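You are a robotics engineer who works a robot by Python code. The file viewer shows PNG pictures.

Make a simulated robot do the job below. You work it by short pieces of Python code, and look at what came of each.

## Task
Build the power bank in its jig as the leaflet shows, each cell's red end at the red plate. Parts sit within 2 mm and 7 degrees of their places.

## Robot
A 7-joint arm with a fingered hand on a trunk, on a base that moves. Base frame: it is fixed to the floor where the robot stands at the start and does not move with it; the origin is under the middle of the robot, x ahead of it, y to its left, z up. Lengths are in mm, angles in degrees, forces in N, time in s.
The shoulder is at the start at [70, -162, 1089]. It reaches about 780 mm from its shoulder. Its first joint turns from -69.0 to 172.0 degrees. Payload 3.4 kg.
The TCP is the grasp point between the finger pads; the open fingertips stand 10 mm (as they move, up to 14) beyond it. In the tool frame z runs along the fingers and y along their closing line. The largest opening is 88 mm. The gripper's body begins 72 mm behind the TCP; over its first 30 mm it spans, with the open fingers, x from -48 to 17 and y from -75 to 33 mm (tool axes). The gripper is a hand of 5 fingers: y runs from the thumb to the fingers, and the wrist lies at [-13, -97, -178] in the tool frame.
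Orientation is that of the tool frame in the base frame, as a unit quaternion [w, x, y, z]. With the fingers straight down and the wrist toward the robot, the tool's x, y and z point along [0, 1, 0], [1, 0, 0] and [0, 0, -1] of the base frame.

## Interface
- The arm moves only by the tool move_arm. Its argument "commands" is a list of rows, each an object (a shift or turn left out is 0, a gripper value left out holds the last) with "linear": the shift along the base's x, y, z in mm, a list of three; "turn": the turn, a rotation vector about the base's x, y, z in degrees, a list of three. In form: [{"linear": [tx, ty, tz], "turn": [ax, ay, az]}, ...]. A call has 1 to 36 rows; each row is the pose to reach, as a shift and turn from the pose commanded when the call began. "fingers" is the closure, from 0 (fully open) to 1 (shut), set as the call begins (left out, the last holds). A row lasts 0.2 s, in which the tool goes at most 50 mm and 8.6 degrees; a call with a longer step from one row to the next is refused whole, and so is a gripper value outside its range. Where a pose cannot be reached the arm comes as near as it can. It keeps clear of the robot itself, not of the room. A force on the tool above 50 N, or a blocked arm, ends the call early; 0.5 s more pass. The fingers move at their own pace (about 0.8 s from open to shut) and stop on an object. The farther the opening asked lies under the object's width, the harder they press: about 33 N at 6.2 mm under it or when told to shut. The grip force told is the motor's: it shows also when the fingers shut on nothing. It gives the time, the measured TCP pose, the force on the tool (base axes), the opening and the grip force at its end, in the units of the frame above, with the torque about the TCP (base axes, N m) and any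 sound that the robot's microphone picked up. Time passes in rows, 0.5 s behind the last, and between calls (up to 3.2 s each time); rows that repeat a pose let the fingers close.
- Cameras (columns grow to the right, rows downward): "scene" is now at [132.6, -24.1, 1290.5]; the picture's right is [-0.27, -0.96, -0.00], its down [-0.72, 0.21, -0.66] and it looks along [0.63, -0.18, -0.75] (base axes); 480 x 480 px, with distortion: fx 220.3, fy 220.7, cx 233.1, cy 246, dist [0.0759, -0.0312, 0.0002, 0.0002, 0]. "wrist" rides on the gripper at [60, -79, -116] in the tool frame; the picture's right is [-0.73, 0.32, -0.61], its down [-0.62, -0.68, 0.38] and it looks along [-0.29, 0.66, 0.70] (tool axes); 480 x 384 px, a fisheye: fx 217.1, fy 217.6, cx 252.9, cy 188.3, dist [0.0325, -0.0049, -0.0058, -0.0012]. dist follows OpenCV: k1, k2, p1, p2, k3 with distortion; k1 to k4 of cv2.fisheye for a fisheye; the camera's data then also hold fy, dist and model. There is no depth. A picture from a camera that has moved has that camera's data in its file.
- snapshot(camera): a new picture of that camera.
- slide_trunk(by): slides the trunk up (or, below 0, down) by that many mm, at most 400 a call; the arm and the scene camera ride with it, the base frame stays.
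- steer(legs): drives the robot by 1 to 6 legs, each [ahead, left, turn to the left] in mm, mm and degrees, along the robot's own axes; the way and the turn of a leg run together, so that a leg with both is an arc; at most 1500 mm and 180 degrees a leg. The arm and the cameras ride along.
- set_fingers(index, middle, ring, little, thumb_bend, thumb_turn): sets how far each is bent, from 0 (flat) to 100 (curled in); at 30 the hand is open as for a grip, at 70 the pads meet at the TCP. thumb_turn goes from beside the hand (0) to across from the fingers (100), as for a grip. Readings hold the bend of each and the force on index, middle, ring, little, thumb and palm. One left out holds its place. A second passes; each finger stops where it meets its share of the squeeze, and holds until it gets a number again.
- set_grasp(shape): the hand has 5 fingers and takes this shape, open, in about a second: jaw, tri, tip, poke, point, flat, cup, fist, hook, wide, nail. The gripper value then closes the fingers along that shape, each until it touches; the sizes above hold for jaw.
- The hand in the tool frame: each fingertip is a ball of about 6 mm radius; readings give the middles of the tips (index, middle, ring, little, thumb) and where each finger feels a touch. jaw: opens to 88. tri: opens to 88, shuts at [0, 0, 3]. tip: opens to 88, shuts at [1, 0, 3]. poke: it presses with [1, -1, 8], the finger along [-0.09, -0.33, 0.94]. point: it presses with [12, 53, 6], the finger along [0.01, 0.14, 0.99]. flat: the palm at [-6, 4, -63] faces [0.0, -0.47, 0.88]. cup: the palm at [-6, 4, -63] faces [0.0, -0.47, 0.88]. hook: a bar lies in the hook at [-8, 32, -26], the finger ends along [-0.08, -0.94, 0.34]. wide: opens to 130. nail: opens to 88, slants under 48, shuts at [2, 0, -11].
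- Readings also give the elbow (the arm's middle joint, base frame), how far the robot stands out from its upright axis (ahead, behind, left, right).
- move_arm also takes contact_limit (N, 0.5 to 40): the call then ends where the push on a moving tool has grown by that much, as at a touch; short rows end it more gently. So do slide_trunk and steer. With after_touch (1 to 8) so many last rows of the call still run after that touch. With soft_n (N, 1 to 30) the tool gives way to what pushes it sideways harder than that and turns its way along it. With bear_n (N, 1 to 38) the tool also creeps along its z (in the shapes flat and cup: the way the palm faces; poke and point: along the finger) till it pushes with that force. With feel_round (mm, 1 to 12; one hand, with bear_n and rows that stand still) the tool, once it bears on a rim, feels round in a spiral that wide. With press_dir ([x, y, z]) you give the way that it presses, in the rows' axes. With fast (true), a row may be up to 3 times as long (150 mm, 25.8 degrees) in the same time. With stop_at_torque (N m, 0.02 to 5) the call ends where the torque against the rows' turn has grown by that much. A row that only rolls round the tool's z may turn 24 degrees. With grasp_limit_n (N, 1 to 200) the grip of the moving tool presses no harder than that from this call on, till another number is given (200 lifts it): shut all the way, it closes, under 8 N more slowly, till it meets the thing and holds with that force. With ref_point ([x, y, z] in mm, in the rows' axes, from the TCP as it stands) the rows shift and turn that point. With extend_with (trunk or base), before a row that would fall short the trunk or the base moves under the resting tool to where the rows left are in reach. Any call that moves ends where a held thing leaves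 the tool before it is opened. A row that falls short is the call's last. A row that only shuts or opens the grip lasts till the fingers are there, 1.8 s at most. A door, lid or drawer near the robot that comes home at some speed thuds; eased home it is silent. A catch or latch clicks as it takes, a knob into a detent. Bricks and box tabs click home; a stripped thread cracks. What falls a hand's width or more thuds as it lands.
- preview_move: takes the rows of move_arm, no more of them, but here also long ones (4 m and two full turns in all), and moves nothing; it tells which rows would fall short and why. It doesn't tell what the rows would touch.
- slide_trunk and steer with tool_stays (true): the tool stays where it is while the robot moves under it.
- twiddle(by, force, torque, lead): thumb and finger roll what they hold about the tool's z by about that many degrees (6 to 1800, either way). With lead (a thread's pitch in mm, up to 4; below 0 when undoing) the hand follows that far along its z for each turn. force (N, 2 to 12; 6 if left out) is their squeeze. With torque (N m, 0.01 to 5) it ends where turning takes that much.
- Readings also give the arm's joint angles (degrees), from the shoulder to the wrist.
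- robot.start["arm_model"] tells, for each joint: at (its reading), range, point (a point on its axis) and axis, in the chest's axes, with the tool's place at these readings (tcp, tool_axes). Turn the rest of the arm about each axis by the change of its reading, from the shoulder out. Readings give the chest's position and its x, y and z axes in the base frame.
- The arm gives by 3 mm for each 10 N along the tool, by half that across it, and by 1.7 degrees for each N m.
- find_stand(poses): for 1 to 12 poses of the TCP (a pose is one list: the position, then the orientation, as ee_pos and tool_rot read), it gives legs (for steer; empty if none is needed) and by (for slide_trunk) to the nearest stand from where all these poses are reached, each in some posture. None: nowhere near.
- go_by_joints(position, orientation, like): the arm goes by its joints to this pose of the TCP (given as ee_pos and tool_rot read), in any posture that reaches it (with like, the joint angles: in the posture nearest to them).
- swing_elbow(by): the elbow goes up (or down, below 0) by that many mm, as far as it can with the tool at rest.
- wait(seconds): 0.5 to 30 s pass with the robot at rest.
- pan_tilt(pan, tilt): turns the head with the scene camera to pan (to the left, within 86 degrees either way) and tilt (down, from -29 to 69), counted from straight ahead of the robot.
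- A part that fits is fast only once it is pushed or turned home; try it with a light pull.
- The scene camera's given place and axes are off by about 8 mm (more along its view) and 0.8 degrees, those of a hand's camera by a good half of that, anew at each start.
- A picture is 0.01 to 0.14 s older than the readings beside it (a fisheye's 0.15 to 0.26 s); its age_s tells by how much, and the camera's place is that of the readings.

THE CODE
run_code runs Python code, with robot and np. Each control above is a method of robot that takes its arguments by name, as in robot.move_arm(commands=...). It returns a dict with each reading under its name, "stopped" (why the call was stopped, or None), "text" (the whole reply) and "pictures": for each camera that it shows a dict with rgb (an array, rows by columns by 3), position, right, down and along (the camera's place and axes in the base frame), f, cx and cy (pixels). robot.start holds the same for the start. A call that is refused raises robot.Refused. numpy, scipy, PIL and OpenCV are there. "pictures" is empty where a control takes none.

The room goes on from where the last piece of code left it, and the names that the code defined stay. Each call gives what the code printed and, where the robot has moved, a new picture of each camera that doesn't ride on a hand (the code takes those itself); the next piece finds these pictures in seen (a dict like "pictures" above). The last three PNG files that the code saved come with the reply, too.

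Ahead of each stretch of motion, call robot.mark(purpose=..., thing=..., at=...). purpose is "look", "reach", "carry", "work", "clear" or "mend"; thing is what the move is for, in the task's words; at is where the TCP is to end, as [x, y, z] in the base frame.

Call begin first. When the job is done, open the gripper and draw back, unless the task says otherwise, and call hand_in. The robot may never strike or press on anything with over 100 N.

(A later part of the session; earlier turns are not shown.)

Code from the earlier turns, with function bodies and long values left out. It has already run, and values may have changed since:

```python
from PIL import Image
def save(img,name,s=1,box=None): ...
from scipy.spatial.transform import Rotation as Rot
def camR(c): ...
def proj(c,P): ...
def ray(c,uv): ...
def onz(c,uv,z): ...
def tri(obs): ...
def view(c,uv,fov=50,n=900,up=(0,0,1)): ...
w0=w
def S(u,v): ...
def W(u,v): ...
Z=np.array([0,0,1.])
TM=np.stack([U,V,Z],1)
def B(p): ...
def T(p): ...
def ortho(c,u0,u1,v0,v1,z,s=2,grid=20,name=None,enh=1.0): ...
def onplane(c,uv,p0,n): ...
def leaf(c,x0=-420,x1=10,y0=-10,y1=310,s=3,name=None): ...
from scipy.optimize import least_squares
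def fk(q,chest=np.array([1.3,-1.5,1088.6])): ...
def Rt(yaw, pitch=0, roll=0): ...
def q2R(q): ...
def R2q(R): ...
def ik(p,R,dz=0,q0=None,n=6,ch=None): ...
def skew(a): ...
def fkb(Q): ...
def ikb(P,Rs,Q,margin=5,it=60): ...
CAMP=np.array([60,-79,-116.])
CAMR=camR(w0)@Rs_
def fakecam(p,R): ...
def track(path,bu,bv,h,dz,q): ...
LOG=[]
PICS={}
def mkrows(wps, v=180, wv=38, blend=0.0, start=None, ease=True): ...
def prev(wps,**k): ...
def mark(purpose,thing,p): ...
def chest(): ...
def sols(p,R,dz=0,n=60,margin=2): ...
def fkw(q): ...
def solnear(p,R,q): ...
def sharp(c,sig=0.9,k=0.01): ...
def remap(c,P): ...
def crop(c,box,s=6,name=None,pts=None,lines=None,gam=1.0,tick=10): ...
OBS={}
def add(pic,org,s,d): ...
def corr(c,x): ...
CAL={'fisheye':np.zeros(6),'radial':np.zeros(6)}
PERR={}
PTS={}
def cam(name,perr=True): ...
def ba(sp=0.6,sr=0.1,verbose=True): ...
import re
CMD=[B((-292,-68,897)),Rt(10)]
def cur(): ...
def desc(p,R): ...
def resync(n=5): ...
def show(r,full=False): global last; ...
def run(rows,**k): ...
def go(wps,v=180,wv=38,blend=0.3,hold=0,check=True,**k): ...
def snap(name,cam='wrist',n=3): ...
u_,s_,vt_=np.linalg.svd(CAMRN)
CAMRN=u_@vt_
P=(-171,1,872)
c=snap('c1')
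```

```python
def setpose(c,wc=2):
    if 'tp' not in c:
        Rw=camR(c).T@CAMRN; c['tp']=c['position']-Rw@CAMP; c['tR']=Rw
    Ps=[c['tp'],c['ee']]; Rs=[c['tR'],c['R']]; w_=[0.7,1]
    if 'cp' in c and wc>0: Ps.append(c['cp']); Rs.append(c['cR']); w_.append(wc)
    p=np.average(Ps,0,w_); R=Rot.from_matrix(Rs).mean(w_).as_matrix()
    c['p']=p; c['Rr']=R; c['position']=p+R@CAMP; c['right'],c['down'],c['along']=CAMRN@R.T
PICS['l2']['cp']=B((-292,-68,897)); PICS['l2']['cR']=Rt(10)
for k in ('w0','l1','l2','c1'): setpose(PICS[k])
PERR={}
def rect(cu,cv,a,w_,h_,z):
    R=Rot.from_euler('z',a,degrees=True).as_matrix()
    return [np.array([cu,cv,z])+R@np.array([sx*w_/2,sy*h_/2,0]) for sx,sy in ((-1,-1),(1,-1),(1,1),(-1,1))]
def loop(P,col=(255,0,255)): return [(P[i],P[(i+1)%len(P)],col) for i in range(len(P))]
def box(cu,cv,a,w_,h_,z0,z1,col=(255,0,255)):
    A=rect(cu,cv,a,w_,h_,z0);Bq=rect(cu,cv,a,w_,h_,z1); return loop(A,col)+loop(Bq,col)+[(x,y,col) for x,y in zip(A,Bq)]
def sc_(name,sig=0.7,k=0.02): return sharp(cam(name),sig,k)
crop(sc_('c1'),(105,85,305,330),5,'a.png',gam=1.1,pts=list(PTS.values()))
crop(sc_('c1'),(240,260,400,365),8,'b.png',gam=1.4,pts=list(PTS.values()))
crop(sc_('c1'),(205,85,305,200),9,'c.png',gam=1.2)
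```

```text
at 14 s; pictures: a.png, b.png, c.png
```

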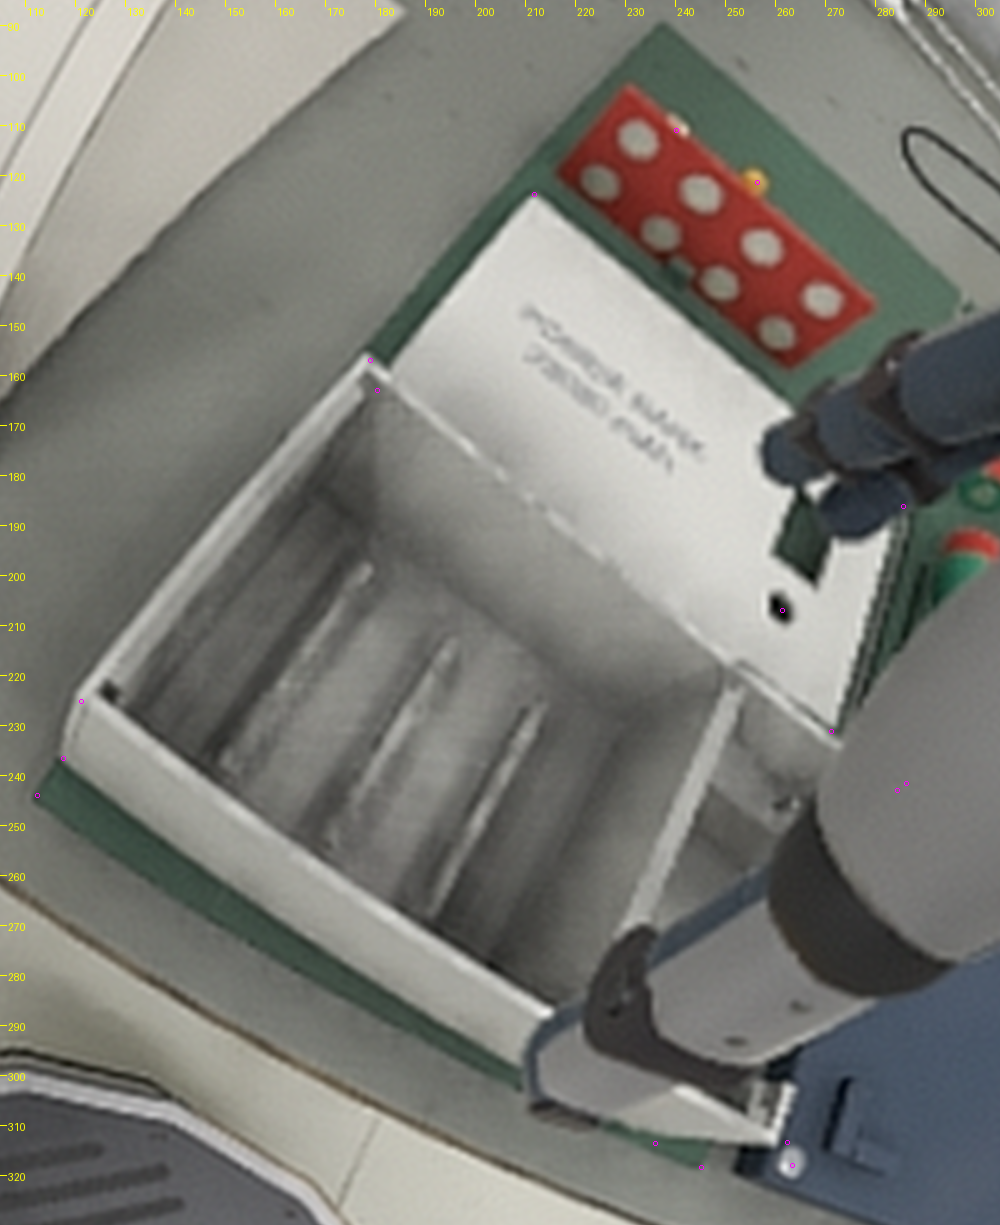

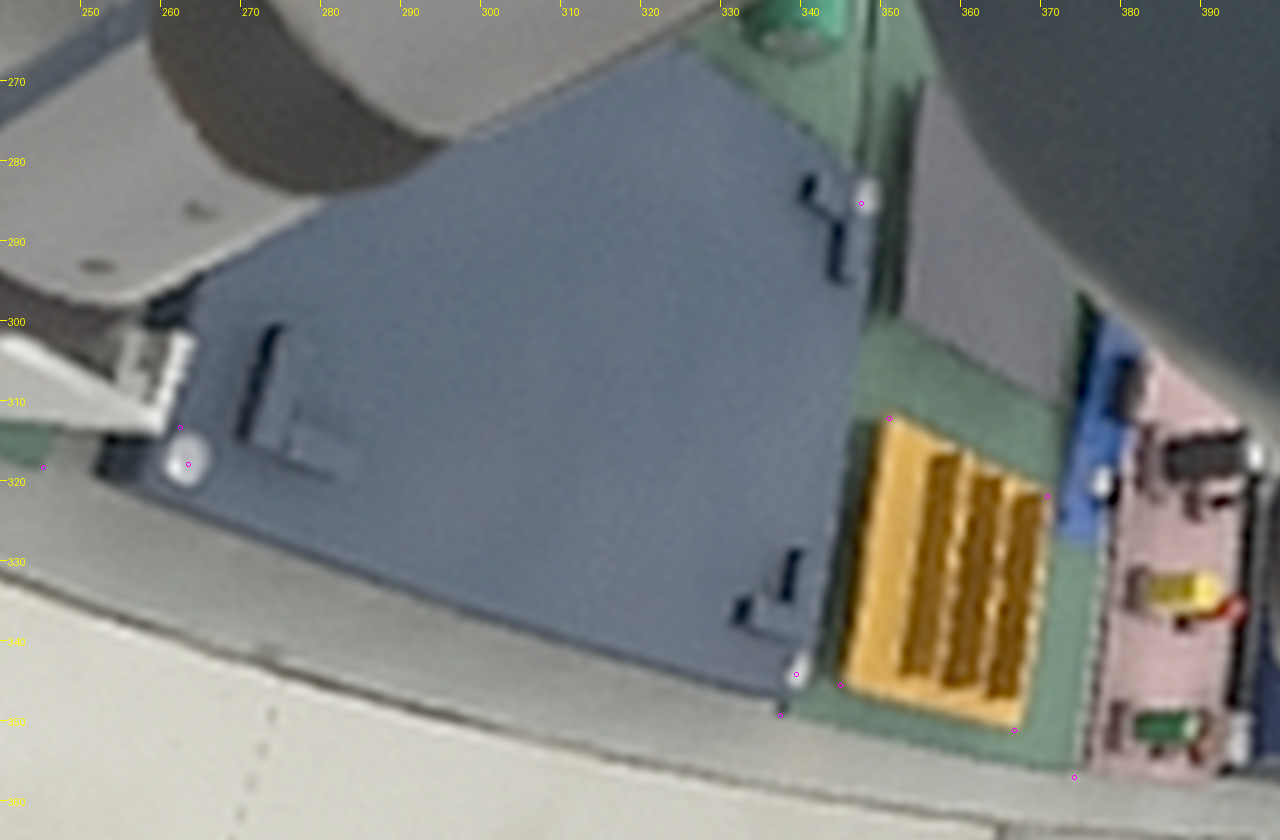

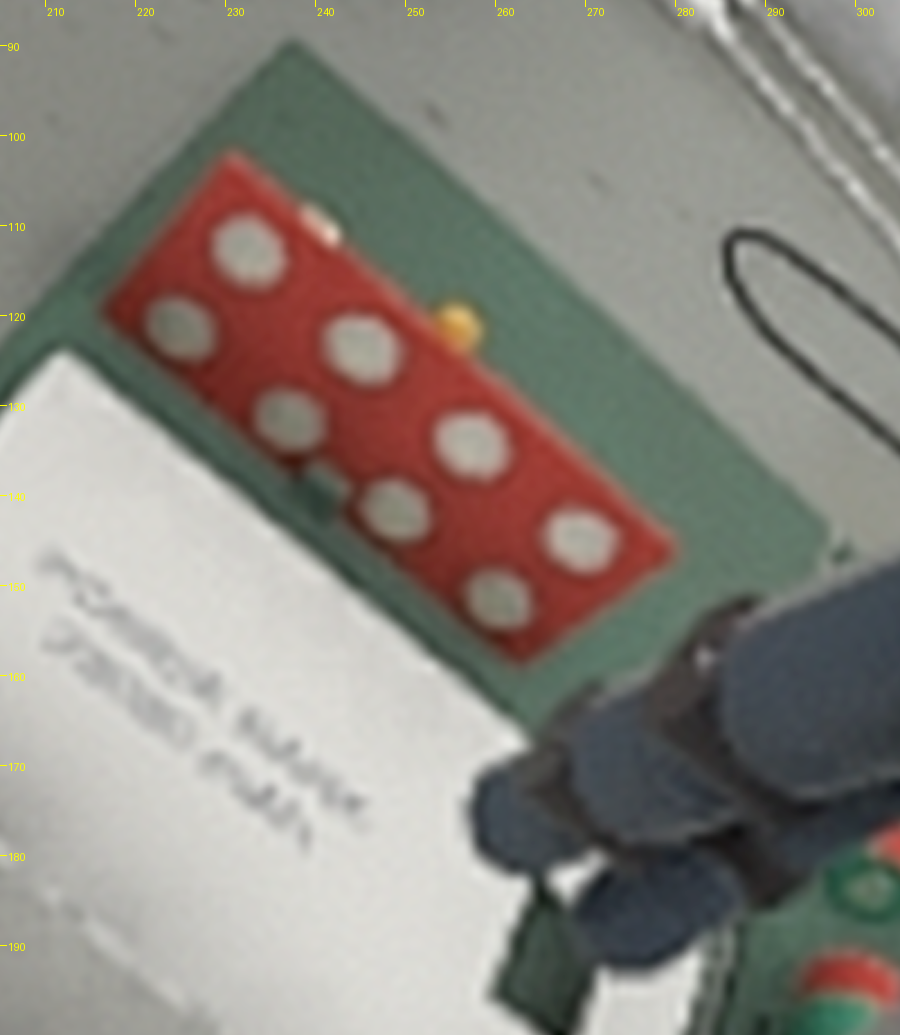

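```python
add('c1',(105,85),5,dict(cNL=(82,692),cFL=(368,352),bNL=(62,757),m1NL=(35,795),lFL=(535,192),lH=(781,607),cNR=(778,1145),m1NR=(700,1168)))
add('c1',(240,260),8,dict(sNL=(186,459),sNR=(798,670),sFR=(866,196),pFL=(888,413),pNL=(843,682),pNR=(1020,728),pFR=(1049,492),m3NR=(1078,772)))
add('c1',(205,85),9,dict(rTL=(233,148),rTR=(679,548),rBR=(521,667),rBL=(101,314),r1=(248,252),r2=(362,350),r3=(472,446),r4=(580,541),r5=(181,329),r6=(290,421),r7=(394,511),r8=(498,599),but=(457,325),m1FL=(293,37)))
add('l1',(215,280),8,dict(r1=(757,184),r2=(779,250),r3=(802,316),r4=(825,378),r5=(703,185),r6=(727,251),r7=(750,313),r8=(773,375),rBL=(673,153),rTR=(868,410),rBR=(760,402)))
add('s0',(120,195),6,dict(r1=(272,130),r2=(313,134),r3=(355,138),r4=(395,143),r5=(280,158),r6=(320,161),r7=(359,164),r8=(399,168),rTL=(248,112),rTR=(416,129),rBR=(424,184),rBL=(261,168),m1FL=(312,50)))
del OBS[('w0','cFL')],OBS[('w0','m3FR')],OBS[('l2','bNR')]
ba()
from scipy.ndimage import map_coordinates, gaussian_filter1d
def edgepts(c,a,b,n=12,rng=2.5,pol=0,ch=None,t0=0.08,t1=0.92):
    # find the image edge near the projected segment a-b; returns t, pixel, normal, strength
    im=c['raw'] if 'raw' in c else c['rgb'].astype(float)
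    g=im.mean(2) if ch is None else im@np.array(ch,float)
    a=np.array(a,float);b=np.array(b,float); out=[]
    for t in np.linspace(t0,t1,n):
        P=a+(b-a)*t; uv=proj(c,B([P,P+(b-a)*0.01])); d=uv[1]-uv[0]; d/=np.linalg.norm(d); nn=np.array([-d[1],d[0]])
        s=np.arange(-rng-1,rng+1.01,0.1); 
        pr=np.mean([map_coordinates(g,[(uv[0,1]+s*nn[1]+k*d[1]),(uv[0,0]+s*nn[0]+k*d[0])],order=3,prefilter=False,mode='nearest') for k in (-1,0,1)],0)
        gr=np.gradient(pr,0.1); gr=np.abs(gr) if pol==0 else gr*pol
        i=10+np.argmax(gr[10:-10])
        if 10<i<len(s)-11 and gr[i]>2: out.append((t,uv[0]+s[i]*nn,nn,gr[i]))
    return out
def fit(model,x0,edges,prior,iters=3,rng=2.0,verbose=True):
    # model(x)-> dict of named points; edges: (pic,nameA,nameB,opts)
    x=np.array(x0,float); x0=x.copy(); cams={e[0]:cam(e[0]) for e in edges}
    for it in range(iters):
        M=model(x); D=[]
        for e in edges:
            o=dict(rng=rng); o.update(e[3] if len(e)>3 else {}); D.append(edgepts(cams[e[0]],M[e[1]],M[e[2]],**o))
        def parts(x):
            M=model(x); out=[]
            for e,d in zip(edges,D):
                if not d: out.append(np.zeros(0)); continue
                t=np.array([k[0] for k in d]); P=M[e[1]]+(M[e[2]]-M[e[1]])*t[:,None]
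                out.append(((proj(cams[e[0]],B(P))-np.array([k[1] for k in d]))*np.array([k[2] for k in d])).sum(1))
            return out
        o=least_squares(lambda x:np.concatenate([r/0.5 for r in parts(x)]+[(x-x0)/np.array(prior)]),x,loss='soft_l1'); x=o.x
    if verbose:
        print('fit',x.round(2))
        print('  ',[(e[0],e[1],e[2],len(r),round(float(np.median(r)),2) if len(r) else None) for e,r in zip(edges,parts(x))])
    return x
def boxm(x):
    cu,cv,a,w_,h_,z0,z1=x[:7]; d={}
    for n,p,q in zip(('NL','NR','FR','FL'),rect(cu,cv,a,w_,h_,z0),rect(cu,cv,a,w_,h_,z1)): d['b'+n]=p; d['t'+n]=q
    return d
xc=fit(boxm,[-174,1,-2.8,135.5,79,787,832],[('c1','tNL','tFL'),('c1','bNL','bNR',dict(t1=0.6)),('c1','bNL','tNL'),('c1','tFL','tFR',dict(t0=0.72,t1=0.82,n=4)),('c1','tNR','bNR',dict(t1=0.4,n=4)),
 ('l2','bNL','bFL'),('l2','bFL','tFL'),('l2','bNL','bNR',dict(t0=0.5)),('l2','bNR','tNR'),('l2','tFL','tFR',dict(t0=0.75,n=4)),('l2','tNL','tNR',dict(t0=0.5,t1=0.65,n=3)),
 ('l1','bNL','bFL'),('l1','bNL','bNR',dict(t1=0.6)),('l1','bFL','tFL',dict(t1=0.7)),('w0','bNL','bNR'),('w0','tNL','tFL'),('w0','bNR','tNR'),('s0','bNL','bNR'),('s0','tNL','tFL'),('s0','bNR','bFR'),('s2','tFL','tFR'),('s2','tNL','tFL'),('s2','bNL','bNR')],[3,3,2,3,3,3,3],rng=1.5)
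crop(sc_('c1'),(105,145,285,330),6,'a.png',gam=1.1,lines=box(*xc))
crop(sc_('l2'),(220,200,360,340),7,'b.png',gam=1.1,lines=box(*xc))
```

```text
wrist [ 3.01  1.38  0.32 -0.17  0.2   0.05] [2.4  1.89 2.34 0.19 0.18 0.17] tool [-3.14  0.25 -1.08]
scene [-0.55  1.26  1.93 -0.4  -0.5   0.06]
c1 [ 0.05  0.27  0.2   0.01  0.05 -0.06]
l1 [ 0.3   0.08 -0.04  0.06 -0.03  0.01]
l2 [-0.42  0.19  0.02 -0.02  0.11  0.05]
s0 [ 0.04 -0.04  0.01 -0.02 -0.05  0.05]
s2 [-0.05  0.06  0.02  0.01  0.04 -0.05]
w0 [ 0.15 -0.56 -0.16 -0.06 -0.1   0.01]
bNL [-242.7  -33.9  787. ] {'c1': 0.1, 'l1': 0.4, 'l2': 0.1, 's0': 0.3, 'w0': 0.3}
bNR [-109.9  -44.4  794. ] {'s0': 0.2, 'w0': 0.1}
but [-187.1  202.4  808. ] {'c1': 0.1, 'l1': 0.3, 's0': 0.1, 's2': 0.2}
cFL [-238.9   45.6  829.8] {'c1': 0.4, 'l1': 0.5, 's0': 0.7, 's2': 0.7}
cFR [-103.6   37.   831.9] {'l1': 0.6, 'l2': 0.9, 's2': 0.3}
cNL [-242.8  -34.1  832.4] {'c1': 0.3, 'l1': 0.3, 's0': 0.2, 's2': 0.7, 'w0': 0.1}
cNR [-108.4  -41.2  833.2] {'c1': 1.0, 'l2': 0.4, 's0': 0.7, 's2': 0.1, 'w0': 0.4}
lFL [-234.9  144.6  798.1] {'c1': 0.3, 'l1': 0.1, 's0': 0.3, 's2': 0.5, 'w0': 0.3}
lFR [-99.8 142.2 800.1] {'l1': 0.0, 's0': 0.2, 's2': 0.2, 'w0': 0.4}
lH [-125.6   84.3  798.8] {'c1': 0.0, 'l1': 0.1, 's0': 0.2, 's2': 0.1, 'w0': 0.0}
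lNL [-235.    65.4  796.3] {'l1': 0.1, 's2': 0.2}
lNR [-100.    64.9  796.3] {'s0': 0.0, 's2': 0.0}
led [-215.4  206.2  800.6] {'l1': 0.0, 's0': 0.2, 's2': 0.2}
m1FL [-241.1  272.1  788.4] {'c1': 0.1, 's0': 0.2}
m1NL [-243.   -42.2  786.2] {'c1': 0.2, 'l1': 0.1, 'l2': 0.3, 's0': 0.3, 's2': 0.3, 'w0': 0.5}
m1NR [-91.8 -43.6 787.9] {'c1': 0.3, 'l2': 0.2, 's0': 0.2, 's2': 0.1, 'w0': 0.4}
m3FL [ 99.4 270.9 788.2] {'s0': 0.1, 's2': 0.1}
m3FR [250.2 269.7 789.9] {'s0': 0.4, 's2': 0.3}
m3NL [ 97.6 -44.9 788.1] {'s0': 0.1, 'w0': 0.1}
m3NR [247.6 -46.5 791.4] {'c1': 0.2, 's0': 0.3, 'w0': 0.1}
pFL [104.9  20.4 798.3] {'c1': 0.2, 'l2': 0.3, 's0': 0.2, 's2': 0.3, 'w0': 0.1}
pFR [191.6  20.5 798. ] {'c1': 0.0, 's0': 0.3, 's2': 0.3, 'w0': 0.1}
pNL [105.2 -37.3 796.4] {'c1': 0.1, 'l2': 0.9, 's0': 0.4, 's2': 0.1, 'w0': 0.4}
pNR [190.1 -38.8 798.2] {'c1': 0.2, 'l2': 0.2, 's0': 0.1, 'w0': 0.1}
r1 [-222.6  165.9  817.3] {'c1': 0.1, 'l1': 0.1, 's0': 0.1}
r2 [-200.1  165.8  817.2] {'c1': 0.1, 'l1': 0.1, 's0': 0.2}
r3 [-177.7  165.6  817.3] {'c1': 0.1, 'l1': 0.2, 's0': 0.2}
r4 [-155.5  164.9  817.9] {'c1': 0.0, 'l1': 0.0, 's0': 0.1}
r5 [-222.5  166.3  797.5] {'c1': 0.1, 'l1': 0.1, 's0': 0.1}
r6 [-200.2  165.7  798. ] {'c1': 0.1, 'l1': 0.1, 's0': 0.2}
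r7 [-178.5  165.2  798.3] {'c1': 0.1, 'l1': 0.0, 's0': 0.4}
r8 [-156.4  164.7  799. ] {'c1': 0.1, 'l1': 0.1, 's0': 0.4}
rBL [-233.7  165.3  790.6] {'c1': 0.2, 'l1': 0.3, 's0': 0.4}
rBR [-144.2  166.3  789.4] {'c1': 0.2, 'l1': 0.3, 's0': 0.1}
rTL [-234.3  168.5  827.6] {'c1': 0.1, 's0': 0.3}
rTR [-143.8  166.9  827.9] {'c1': 0.3, 'l1': 0.4, 's0': 0.2}
sFL [-76.5  62.2 801. ] {'s0': 0.0, 's2': 0.0}
sFR [ 83.6  62.5 799. ] {'c1': 0.3, 's0': 0.2, 's2': 0.1, 'w0': 0.1}
sNL [-77.3 -37.  798.9] {'c1': 0.0, 'l2': 0.2, 's0': 0.2, 's2': 0.0}
sNR [ 83.1 -37.8 798.8] {'c1': 0.1, 'l2': 0.5, 's0': 0.1, 's2': 0.1, 'w0': 0.1}
fit [-174.28    1.32   -3.07  134.16   79.09  789.18  834.04]
   [('c1', 'tNL', 'tFL', 12, -0.15), ('c1', 'bNL', 'bNR', 12, -0.22), ('c1', 'bNL', 'tNL', 12, -0.1), ('c1', 'tFL', 'tFR', 4, 0.08), ('c1', 'tNR', 'bNR', 4, 0.31), ('l2', 'bNL', 'bFL', 12, 0.2), ('l2', 'bFL', 'tFL', 11, -0.01), ('l2', 'bNL', 'bNR', 12, -0.11), ('l2', 'bNR', 'tNR', 12, -0.11), ('l2', 'tFL', 'tFR', 3, -0.51), ('l2', 'tNL', 'tNR', 3, 0.9), ('l1', 'bNL', 'bFL', 12, 0.1), ('l1', 'bNL', 'bNR', 12, 0.29), ('l1', 'bFL', 'tFL', 12, 0.09), ('w0', 'bNL', 'bNR', 12, 0.19), ('w0', 'tNL', 'tFL', 12, 0.3), ('w0', 'bNR', 'tNR', 12, 0.0), ('s0', 'bNL', 'bNR', 12, 0.09), ('s0', 'tNL', 'tFL', 12, -0.09), ('s0', 'bNR', 'bFR', 12, 0.1), ('s2', 'tFL', 'tFR', 12, -0.01), ('s2', 'tNL', 'tFL', 9, 0.2), ('s2', 'bNL', 'bNR', 12, 0.19)]
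at 14 s; pictures: a.png, b.png
```

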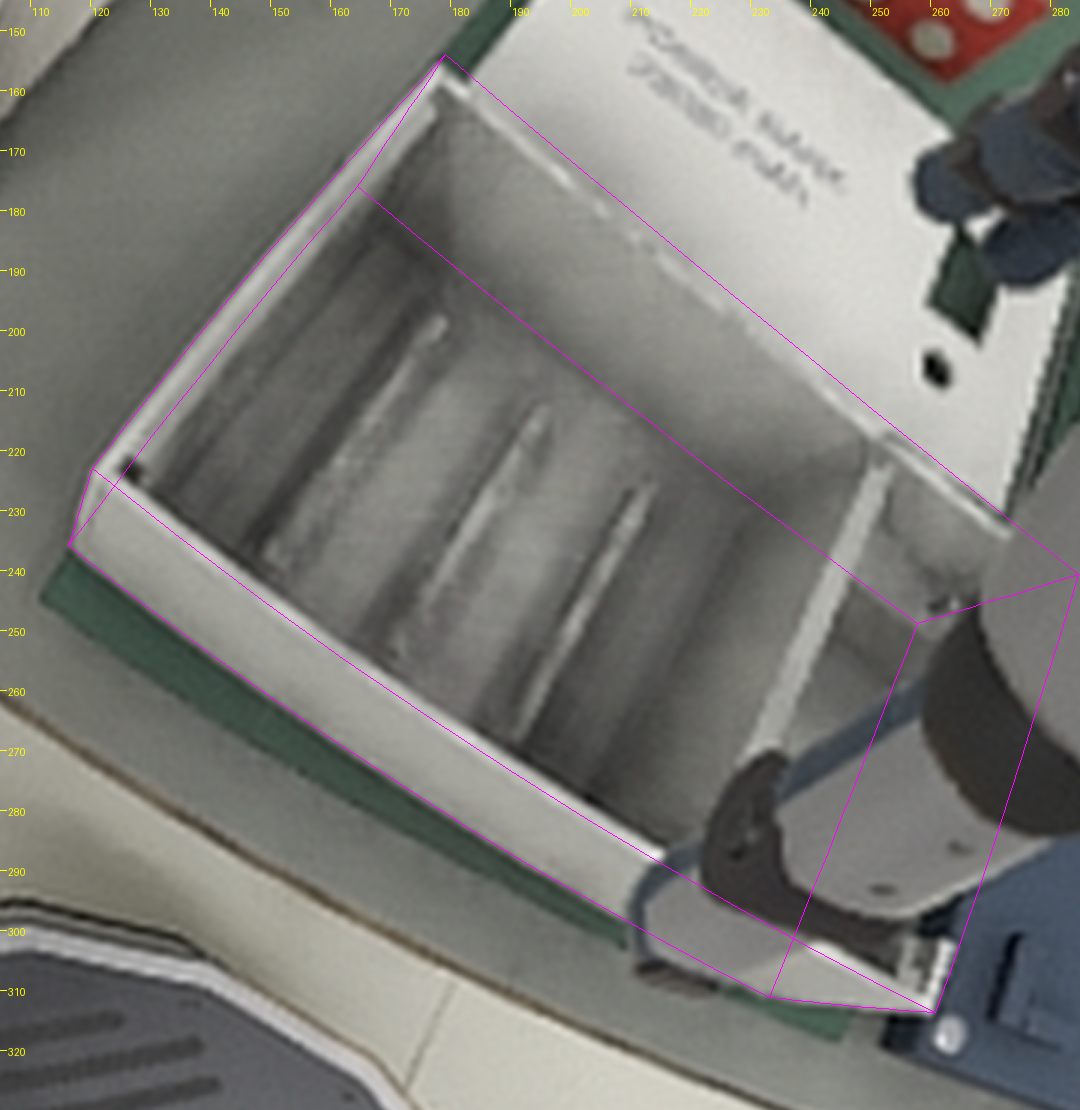

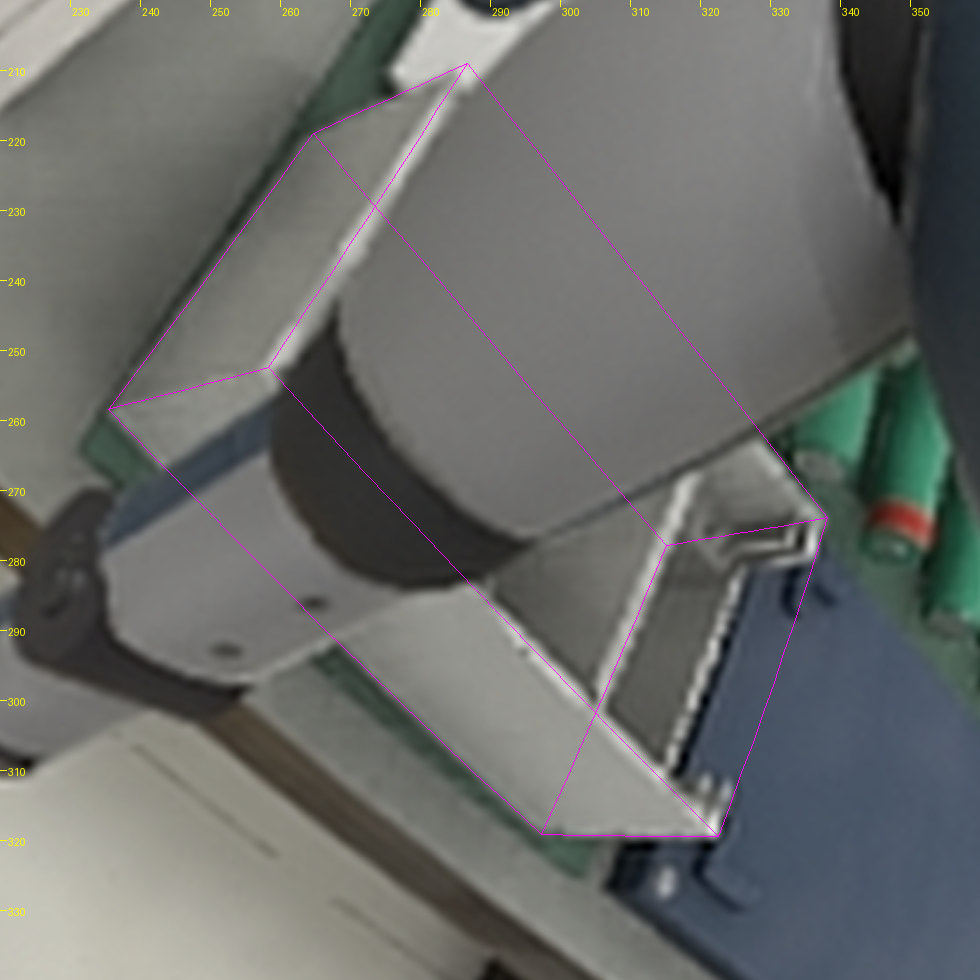

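```python
def tipcirc(c,tips=None,r=6,col=(0,255,255)):
    # outline circles of the fingertip balls as line segments in table coordinates
    L=[]
    for t in (c['tips'] if tips is None else tips):
        P=c['p']+c['Rr']@t; a=P-c['position']; a/=np.linalg.norm(a); e1=np.cross(a,Z); e1/=np.linalg.norm(e1); e2=np.cross(a,e1)
        pts=[T(P+r*(np.cos(x)*e1+np.sin(x)*e2)) for x in np.linspace(0,2*np.pi,16,endpoint=False)]; L+=loop(pts,col)
    return L
c=sc_('c1'); a=crop(c,(250,160,300,205),12,None,gam=1.4,lines=tipcirc(c)); b=crop(c,(200,275,250,320),12,None,gam=1.4,lines=tipcirc(c))
c=sc_('l2'); d=crop(c,(250,160,300,205),12,None,gam=1.4,lines=tipcirc(c)); e=crop(c,(200,275,250,320),12,None,gam=1.4,lines=tipcirc(c))
def sheet(ims,name,cols=2):
    w_=max(i.width for i in ims);h_=max(i.height for i in ims); rows=(len(ims)+cols-1)//cols
    S_=Image.new('RGB',(w_*cols,h_*rows))
    for k,i in enumerate(ims): S_.paste(i,((k%cols)*w_,(k//cols)*h_))
    S_.save(name)
sheet([a,b,d,e],'a.png')
```

```text
at 14 s; pictures: a.png
```

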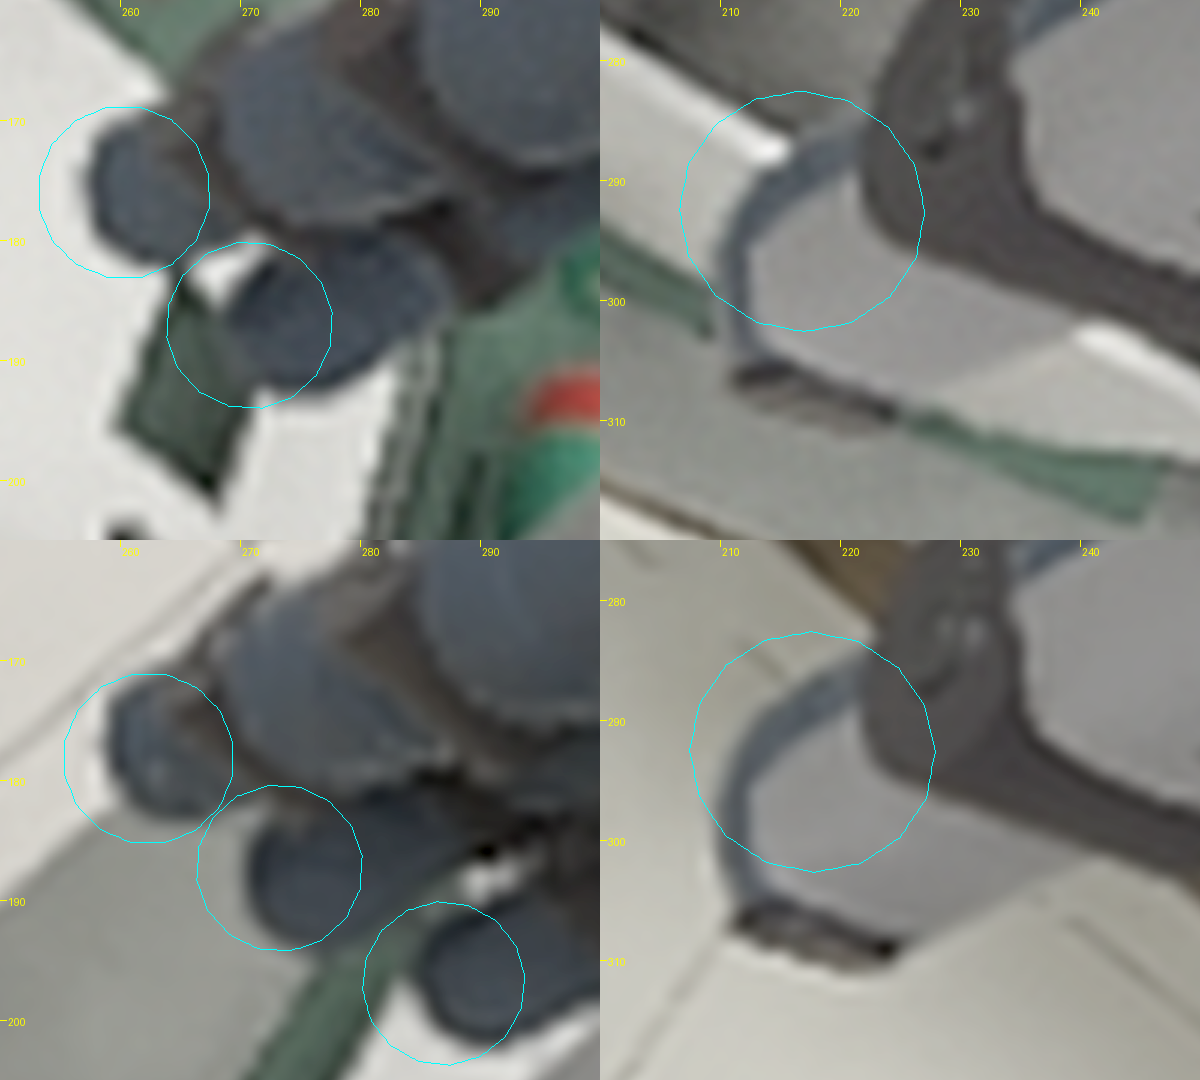

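```python
TIPOBS=[((4.9,49.0,2.2),(265.0,177.3),1.0),((-8.3,50.3,2.8),(276.6,188.3),1.0),((-23.4,50.5,0.5),(290.8,196.5),1.0),((0.6,-50.1,0.8),(219.5,296),3.0)]
toolcam=dict(w0); toolcam['position']=CAMP.astype(float); toolcam['right'],toolcam['down'],toolcam['along']=CAMRN
ZCON={}
def ba(sp=0.5,sr=0.1,verbose=1):
    pics=sorted({k[0] for k in OBS}); names=sorted({k[1] for k in OBS}); names=[n for n in names if sum((p,n) in OBS for p in pics)>=2]
    X0=[tri([(cam(p),OBS[(p,n)]) for p in pics if (p,n) in OBS])[0] for n in names]
    idx={p:[i for i,n in enumerate(names) if (p,n) in OBS] for p in pics}; uv={p:np.array([OBS[(p,names[i])] for i in idx[p]]) for p in pics}
    tp=np.array([t[0] for t in TIPOBS]); tu=np.array([t[1] for t in TIPOBS]); ts=np.array([t[2] for t in TIPOBS])
    zi=[i for i,n in enumerate(names) if n in ZCON]
    mi=[i for i,n in enumerate(names) if re.match(r'm\d',n)]; si=[i for i,n in enumerate(names) if re.match(r's[NF][LR]',n)]
    def f(x):
        X=x[12+6*len(pics):].reshape(-1,3); out=[x[:3]/np.array([2.5,2.5,4]),x[3:6]/0.3,x[6:9]/np.array([4,4,7]),x[9:12]/0.5]
        out.append(((proj(corr(toolcam,x[:6]),tp)-tu)/ts[:,None]).ravel())
        out.append(np.array([(X[i,2]-ZCON[names[i]][0])/ZCON[names[i]][1] for i in zi]))
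        out.append((X[mi,2]-X[mi,2].mean())/0.2); out.append((X[si,2]-X[si,2].mean())/0.1)
        for j,p in enumerate(pics):
            e=x[12+6*j:18+6*j]; c=PICS[p]; cc=corr(c,(x[:6] if c['model']=='fisheye' else x[6:12])+e)
            k=1 if 'cp' in c and c['model']=='fisheye' else 2
            out+=[e[:3]/(sp*k),e[3:]/(sr*k**.5)]
            if len(idx[p]): out.append(((proj(cc,X[idx[p]])-uv[p])/0.3).ravel())
        return np.concatenate(out)
    o=least_squares(f,np.r_[CAL['fisheye'],CAL['radial'],np.ravel([PERR.get(p,np.zeros(6)) for p in pics]),np.ravel(X0)],loss='soft_l1',f_scale=1.5,max_nfev=25)
    x=o.x; CAL['fisheye']=x[:6]; CAL['radial']=x[6:12]
    for j,p in enumerate(pics): PERR[p]=x[12+6*j:18+6*j]
    X=x[12+6*len(pics):].reshape(-1,3); C=np.linalg.inv(o.jac.T@o.jac)
    for n,P in zip(names,X): PTS[n]=T(P)
    if verbose:
        print('wrist',x[:6].round(2),np.sqrt(np.diag(C))[:6].round(2),'tool',(CAMRN.T@x[:3]).round(2)); print('scene',x[6:12].round(2))
        print('tips',(proj(corr(toolcam,x[:6]),tp)-tu).round(1).tolist())
        print({p:PERR[p].round(2).tolist() for p in pics})
        for n in names:
            rs={p:round(float(np.linalg.norm(proj(cam(p),B(PTS[n]))[0]-OBS[(p,n)])),1) for p in pics if (p,n) in OBS}
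            if verbose>1 or n[0] in 's' or n in ('m1NL','r1','r4','lH') or max(rs.values())>1: print(n,PTS[n].round(1),rs if verbose>1 or max(rs.values())>1 else '')
ba()
CE=[('c1','tNL','tFL'),('c1','bNL','bNR',dict(t1=0.6)),('c1','bNL','tNL'),('c1','tFL','tFR',dict(t0=0.72,t1=0.82,n=4)),('c1','tNR','bNR',dict(t1=0.4,n=4)),
 ('l2','bNL','bFL'),('l2','bFL','tFL'),('l2','bNL','bNR',dict(t0=0.5)),('l2','bNR','tNR'),('l2','tFL','tFR',dict(t0=0.75,n=4)),
 ('l1','bNL','bFL'),('l1','bNL','bNR',dict(t1=0.6)),('l1','bFL','tFL',dict(t1=0.7)),('w0','bNL','bNR'),('w0','tNL','tFL'),('w0','bNR','tNR'),('s0','bNL','bNR'),('s0','tNL','tFL'),('s0','bNR','bFR'),('s2','tFL','tFR'),('s2','tNL','tFL'),('s2','bNL','bNR')]
xc=fit(boxm,xc,CE,[3,3,2,3,3,3,3],rng=1.5)
JC=np.mean([PTS[k] for k in ('sNL','sNR','sFL','sFR')],0); print(JC)
def stops(JC,a=0,w_=135.4,h_=79.4,z0=798.5,z1=802.5,L=16,t=4):
    out=[]; R=Rot.from_euler('z',a,degrees=True).as_matrix()
    for sx in (-1,1):
        for sy in (-1,1):
            pts=[(0,0),(-L,0),(-L,t),(t,t),(t,-L),(0,-L)]
            for z,col in ((z0,(0,255,255)),(z1,(255,0,255))):
                out+=loop([np.array([JC[0],JC[1],z])+R@np.array([sx*(w_/2+x),sy*(h_/2+y),0]) for x,y in pts],col)
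    return out
ortho(sc_('c1'),-90,100,-50,75,JC[2],7,10,'a.png',enh=1.3)
ortho(sharp(cam('s2'),0.5,0.05),-90,100,-50,75,JC[2],7,10,'b.png',enh=1.3)
```

```text
wrist [ 0.54  1.98  2.93 -0.3   0.42 -0.01] [0.7  0.69 2.07 0.16 0.17 0.16] tool [-2.47  0.75  2.47]
scene [-0.19  2.05  3.96 -0.34 -0.35  0.02]
tips [[0.4, 0.6], [-0.2, -1.1], [-0.6, 0.4], [1.6, -1.4]]
{'c1': [-0.11, 0.12, 0.02, 0.01, 0.08, -0.06], 'l1': [1.25, -0.04, -0.2, 0.02, -0.08, 0.08], 'l2': [-0.17, 0.14, 0.05, -0.02, 0.07, 0.03], 's0': [-0.03, 0.16, -0.05, 0.02, -0.06, 0.04], 's2': [0.02, -0.04, 0.13, -0.05, 0.04, -0.04], 'w0': [0.51, -0.66, -0.21, -0.05, -0.21, -0.02]}
cFR [-105.3   38.1  827.5] {'l1': 0.6, 'l2': 1.1, 's2': 0.2}
lH [-127.5   85.3  794.4] 
m1NL [-244.9  -42.1  783.5] 
r1 [-224.7  166.9  813.2] 
r4 [-157.5  166.1  813.5] 
sFL [-78.3  64.6 793.9] 
sFR [ 82.3  63.8 793.9] 
sNL [-78.6 -36.1 793.9] 
sNR [ 81.9 -36.8 793.9] 
fit [-176.06    1.85   -3.    134.16   79.26  785.45  830.01]
   [('c1', 'tNL', 'tFL', 12, -0.18), ('c1', 'bNL', 'bNR', 12, -0.21), ('c1', 'bNL', 'tNL', 12, -0.1), ('c1', 'tFL', 'tFR', 4, 0.08), ('c1', 'tNR', 'bNR', 4, 0.19), ('l2', 'bNL', 'bFL', 12, 0.21), ('l2', 'bFL', 'tFL', 11, -0.09), ('l2', 'bNL', 'bNR', 12, -0.2), ('l2', 'bNR', 'tNR', 12, -0.09), ('l2', 'tFL', 'tFR', 3, -0.68), ('l1', 'bNL', 'bFL', 12, 0.11), ('l1', 'bNL', 'bNR', 12, 0.4), ('l1', 'bFL', 'tFL', 12, 0.11), ('w0', 'bNL', 'bNR', 12, 0.2), ('w0', 'tNL', 'tFL', 12, 0.41), ('w0', 'bNR', 'tNR', 12, -0.0), ('s0', 'bNL', 'bNR', 12, -0.0), ('s0', 'tNL', 'tFL', 11, 0.01), ('s0', 'bNR', 'bFR', 12, 0.05), ('s2', 'tFL', 'tFR', 12, 0.01), ('s2', 'tNL', 'tFL', 10, 0.2), ('s2', 'bNL', 'bNR', 12, 0.25)]
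[  1.83438908  13.87994576 793.87910153]
at 14 s; pictures: a.png, b.png
```

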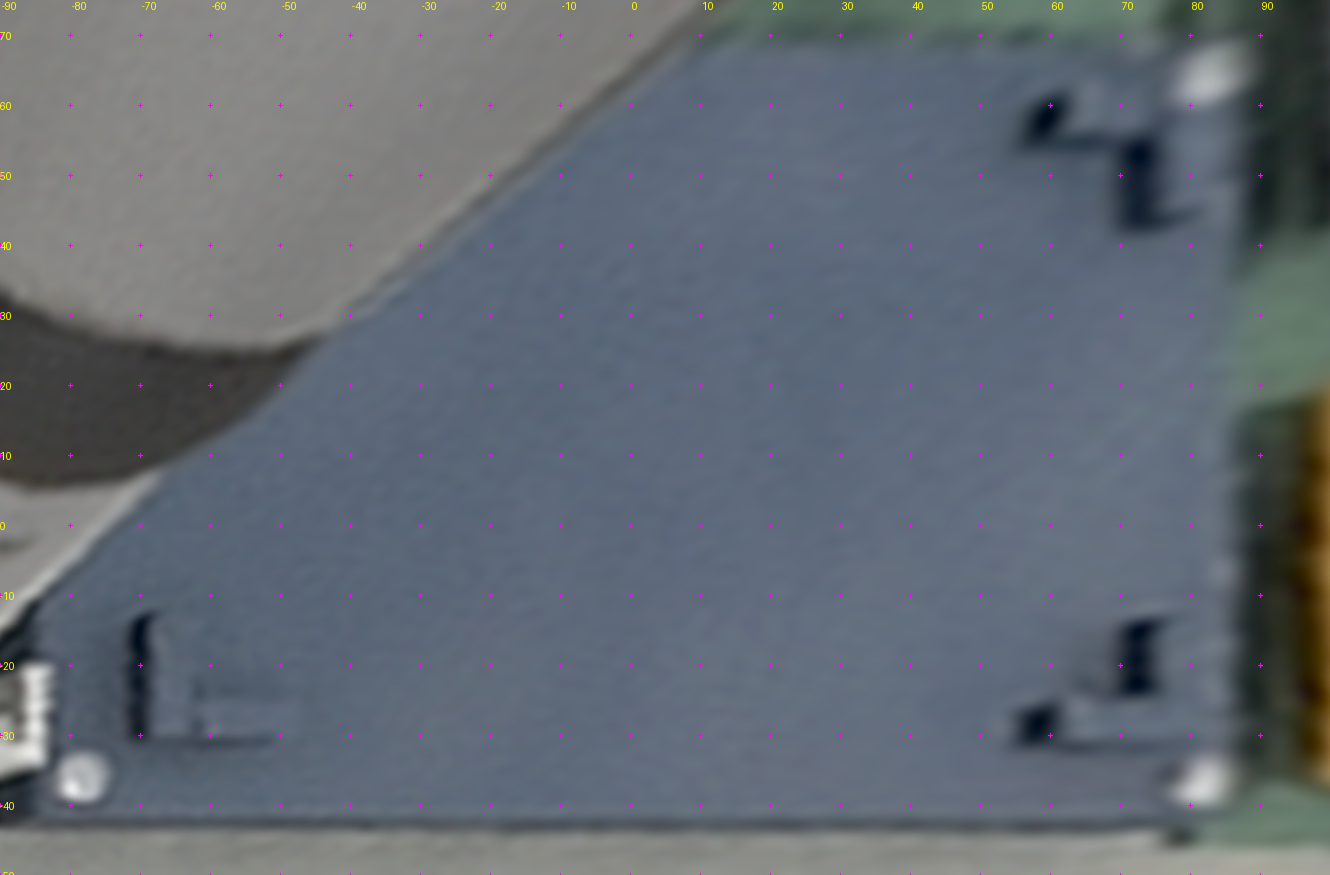

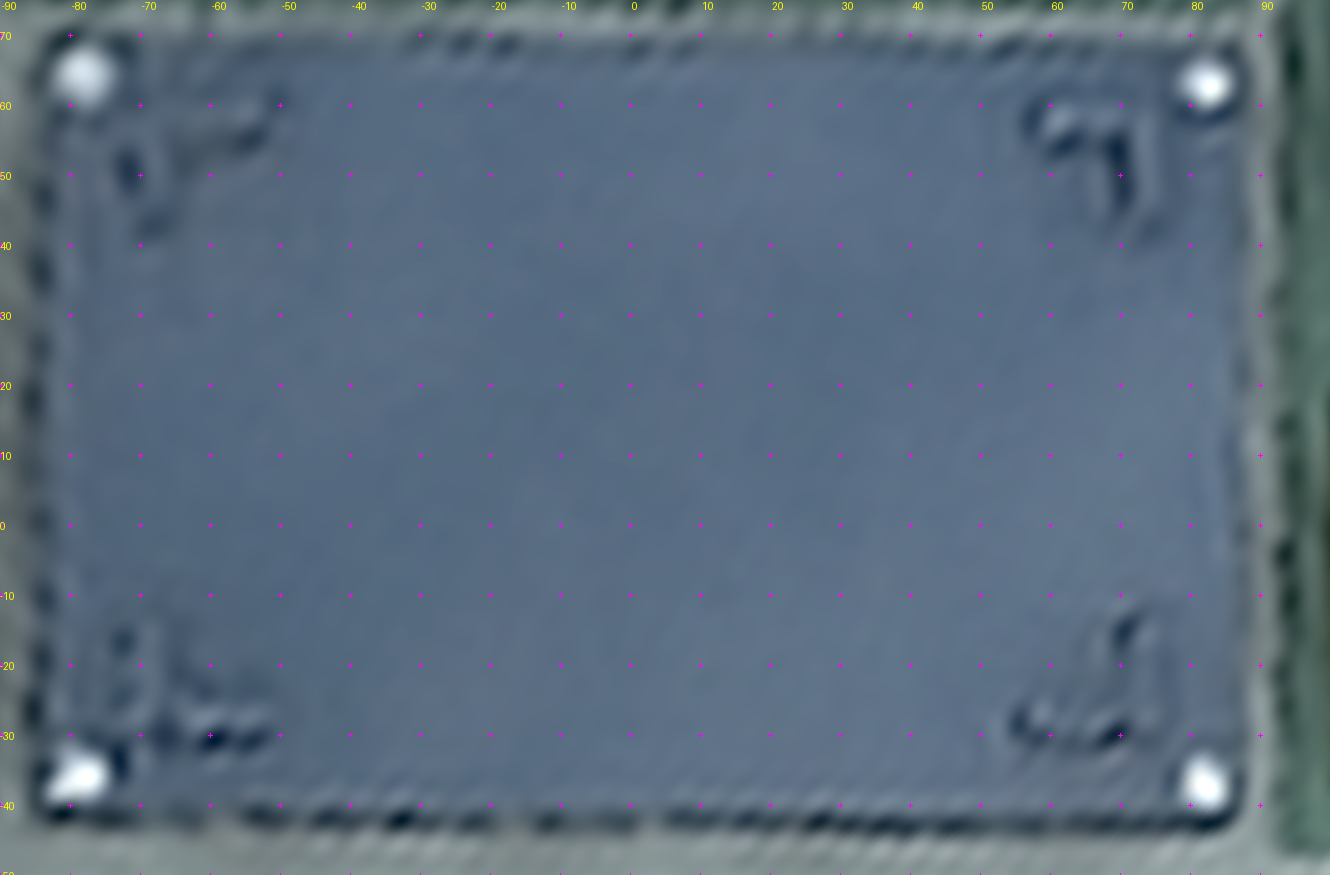

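```python
P=(-176.1,2.2,816)
mark('reach','case',P)
go([((-176.1,2.2,843),Rt(-3.0))],v=120,blend=0.2)
r=go([(P,None)],v=25,blend=0,contact_limit=6)
if r['stopped'] is None:
    c=snap('c2')
    r=run([{}],fingers=1,grasp_limit_n=14); print(r['fingertips'],r['ft_torque'])
    c=snap('c3')
    for k in ('c2','c3'): setpose(PICS[k])
    sheet([crop(sc_(k),(70,100,310,360),3,None,gam=1.1,lines=box(*xc)) for k in ('c2','c3')],'a.png')
```

```text
t 14.8 [-175.8    1.3  842.1] yaw -2.9 p 0.1 r 0.2 F [ 0.2  0.1 -0.5] gap 86.0 gf 0.0 ff [0.0, 0.1, 0.0, 0.0, 0.1, 0.1] stop None q [-18, 2, -19, 102, -38, -69, 71]
    joints allow a turn about the tool's z of: [20.0, -110.0]
t 16.6 [-1.767e+02  7.000e-01  8.166e+02] yaw -2.9 p -0.0 r 0.3 F [0.  0.7 0.7] gap 86.0 gf 0.0 ff [0.7, 0.0, 0.0, 0.0, 0.1, 0.0] stop None q [-16, 2, -18, 95, -39, -64, 74]
    touch: [[7.8, 39.5, -10.9], -, -, -, -]
    joints allow a turn about the tool's z of: [30.0, -110.0]
c2 cam-implied tool [-176.3    1.   816.2] yaw -2.9 p 0.1 r 0.3 | cmd [-176.1    2.2  816. ] yaw -3.0 p -0.0 r 0.0
t 17.5 [-1.769e+02  6.000e-01  8.172e+02] yaw -2.9 p -0.0 r 0.3 F [ 0.3 -0.1  1.6] gap 76.6 gf 13.7 ff [5.8, 3.2, 0.1, 0.0, 9.4, 0.0] stop None q [-16, 2, -18, 95, -39, -64, 74]
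    mean force: [0.3, -0.42, 0.74]
    touch: [[8.3, 39.9, -11.1], [-7.5, 38.4, 2.9], -, -, [0.7, -38.9, -11.0]]
    joints allow a turn about the tool's z of: [30.0, -110.0]
[[6.5, 47.2, 2.6], [-6.8, 43.2, 2.9], [-21.1, -5.9, -47.2], [-30.9, -7.6, -53.8], [-0.6, -44.5, 3.0]] [-0.02, -0.04, -0.03]
c3 cam-implied tool [-1.759e+02  5.000e-01  8.161e+02] yaw -2.9 p 0.2 r 0.2 | cmd [-176.1    2.2  816. ] yaw -3.0 p -0.0 r 0.0
at 18 s; pictures: scene, a.png
```

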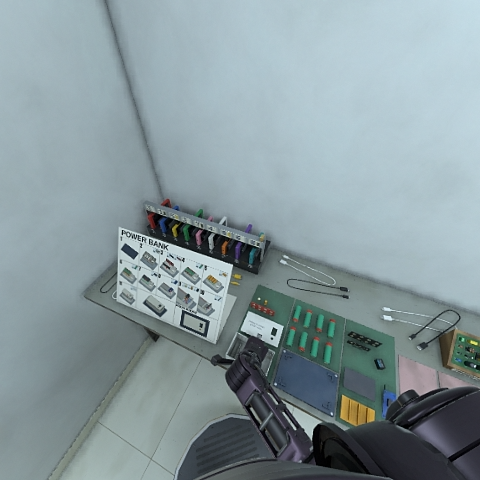

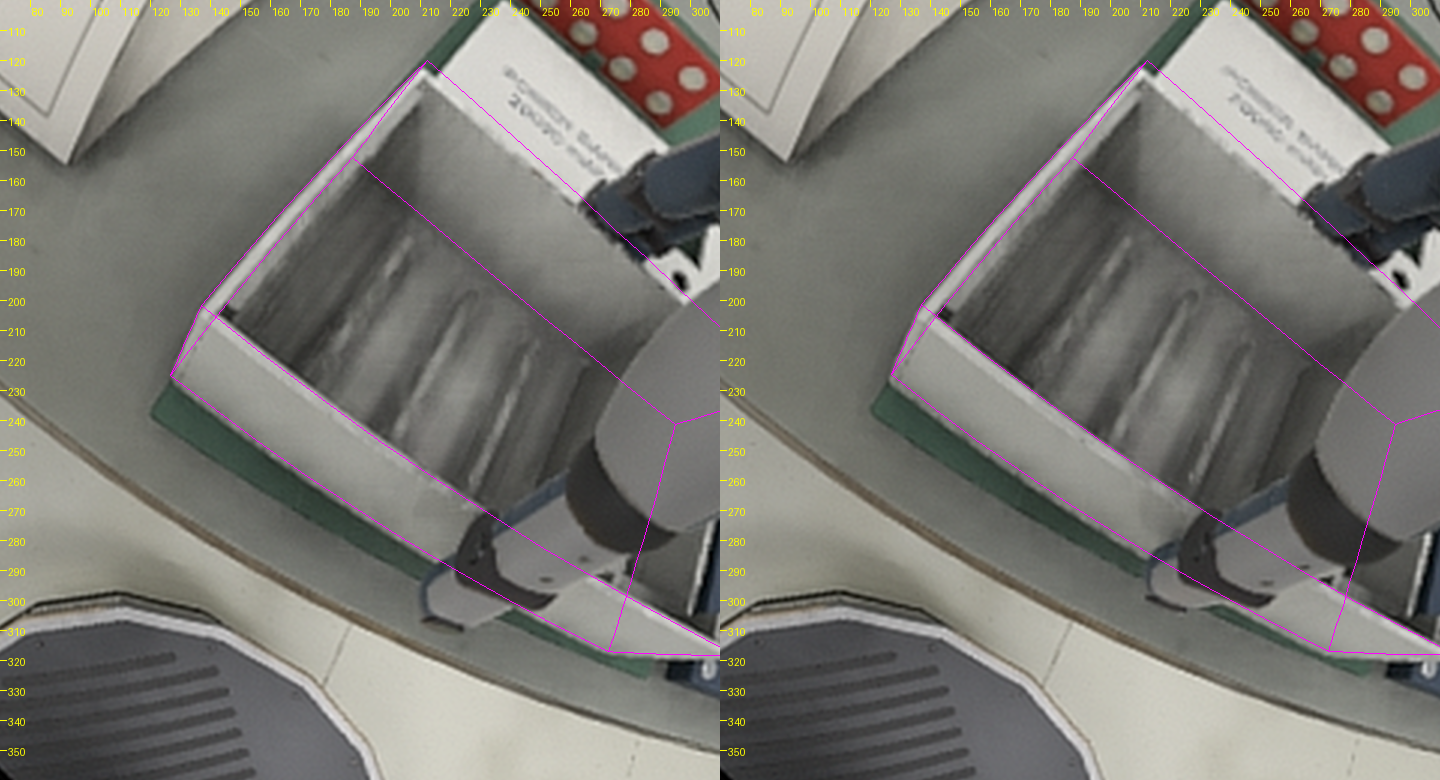

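```python
np.set_printoptions(suppress=True)
def setpose(c,wc=0.5):
    if 'tp' not in c:
        Rw=camR(c).T@CAMRN; c['tp']=c['position']-Rw@CAMP; c['tR']=Rw
    Ps=[c['tp'],c['ee']]; Rs=[c['tR'],c['R']]; w_=[0.8,1]
    if 'cp' in c and wc>0: Ps.append(c['cp']); Rs.append(c['cR']); w_.append(wc)
    p=np.average(Ps,0,w_); R=Rot.from_matrix(Rs[:2]).mean().as_matrix()
    c['p']=p; c['Rr']=R; c['position']=p+R@CAMP; c['right'],c['down'],c['along']=CAMRN@R.T
_snap=snap
def snap(name,cam='wrist',n=3):
    c=_snap(name,cam,n)
    if cam=='wrist': setpose(c)
    return c
for k in ('w0','l1','l2','c1','c2','c3'): setpose(PICS[k])
P=(1.4,14.2,836)
mark('carry','case',(1.4,14.2,825))
r=go([((-176.1,2.2,848),None,80),((1.4,14.2,850),Rt(-0.3)),(P,None,60)],v=160,blend=0.4,hold=1)
print(r['fingertips'])
c=snap('c4')
crop(sc_('c4'),(90,90,340,350),4.5,'a.png',gam=1.3,lines=stops(JC,-0.27,135.4,80,793,797))
```

```text
t 20.3 [  2.1  13.1 838.2] yaw -0.5 p -0.2 r 0.0 F [ 0.3 -0.2  0.5] gap 74.1 gf 13.6 ff [8.6, 6.6, 0.0, 0.0, 15.7, 0.0] stop None q [-39, 22, -6, 110, -25, -52, 75]
    touch: [[8.1, 40.2, -11.5], [-6.9, 40.5, 3.0], -, -, [0.8, -37.4, -9.5]]
    joints allow a turn about the tool's z of: [40.0, -320.0]
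[[6.9, 45.7, 2.7], [-7.1, 42.7, 3.0], [-20.9, -4.7, -54.2], [-31.0, -5.4, -59.1], [0.8, -41.8, 3.5]]
c4 cam-implied tool [  1.3  14.7 835.5] yaw -0.7 p -0.1 r 0.1 | cmd [  1.4  14.2 836. ] yaw -0.3 p -0.0 r 0.0
at 20 s; pictures: scene, a.png
```

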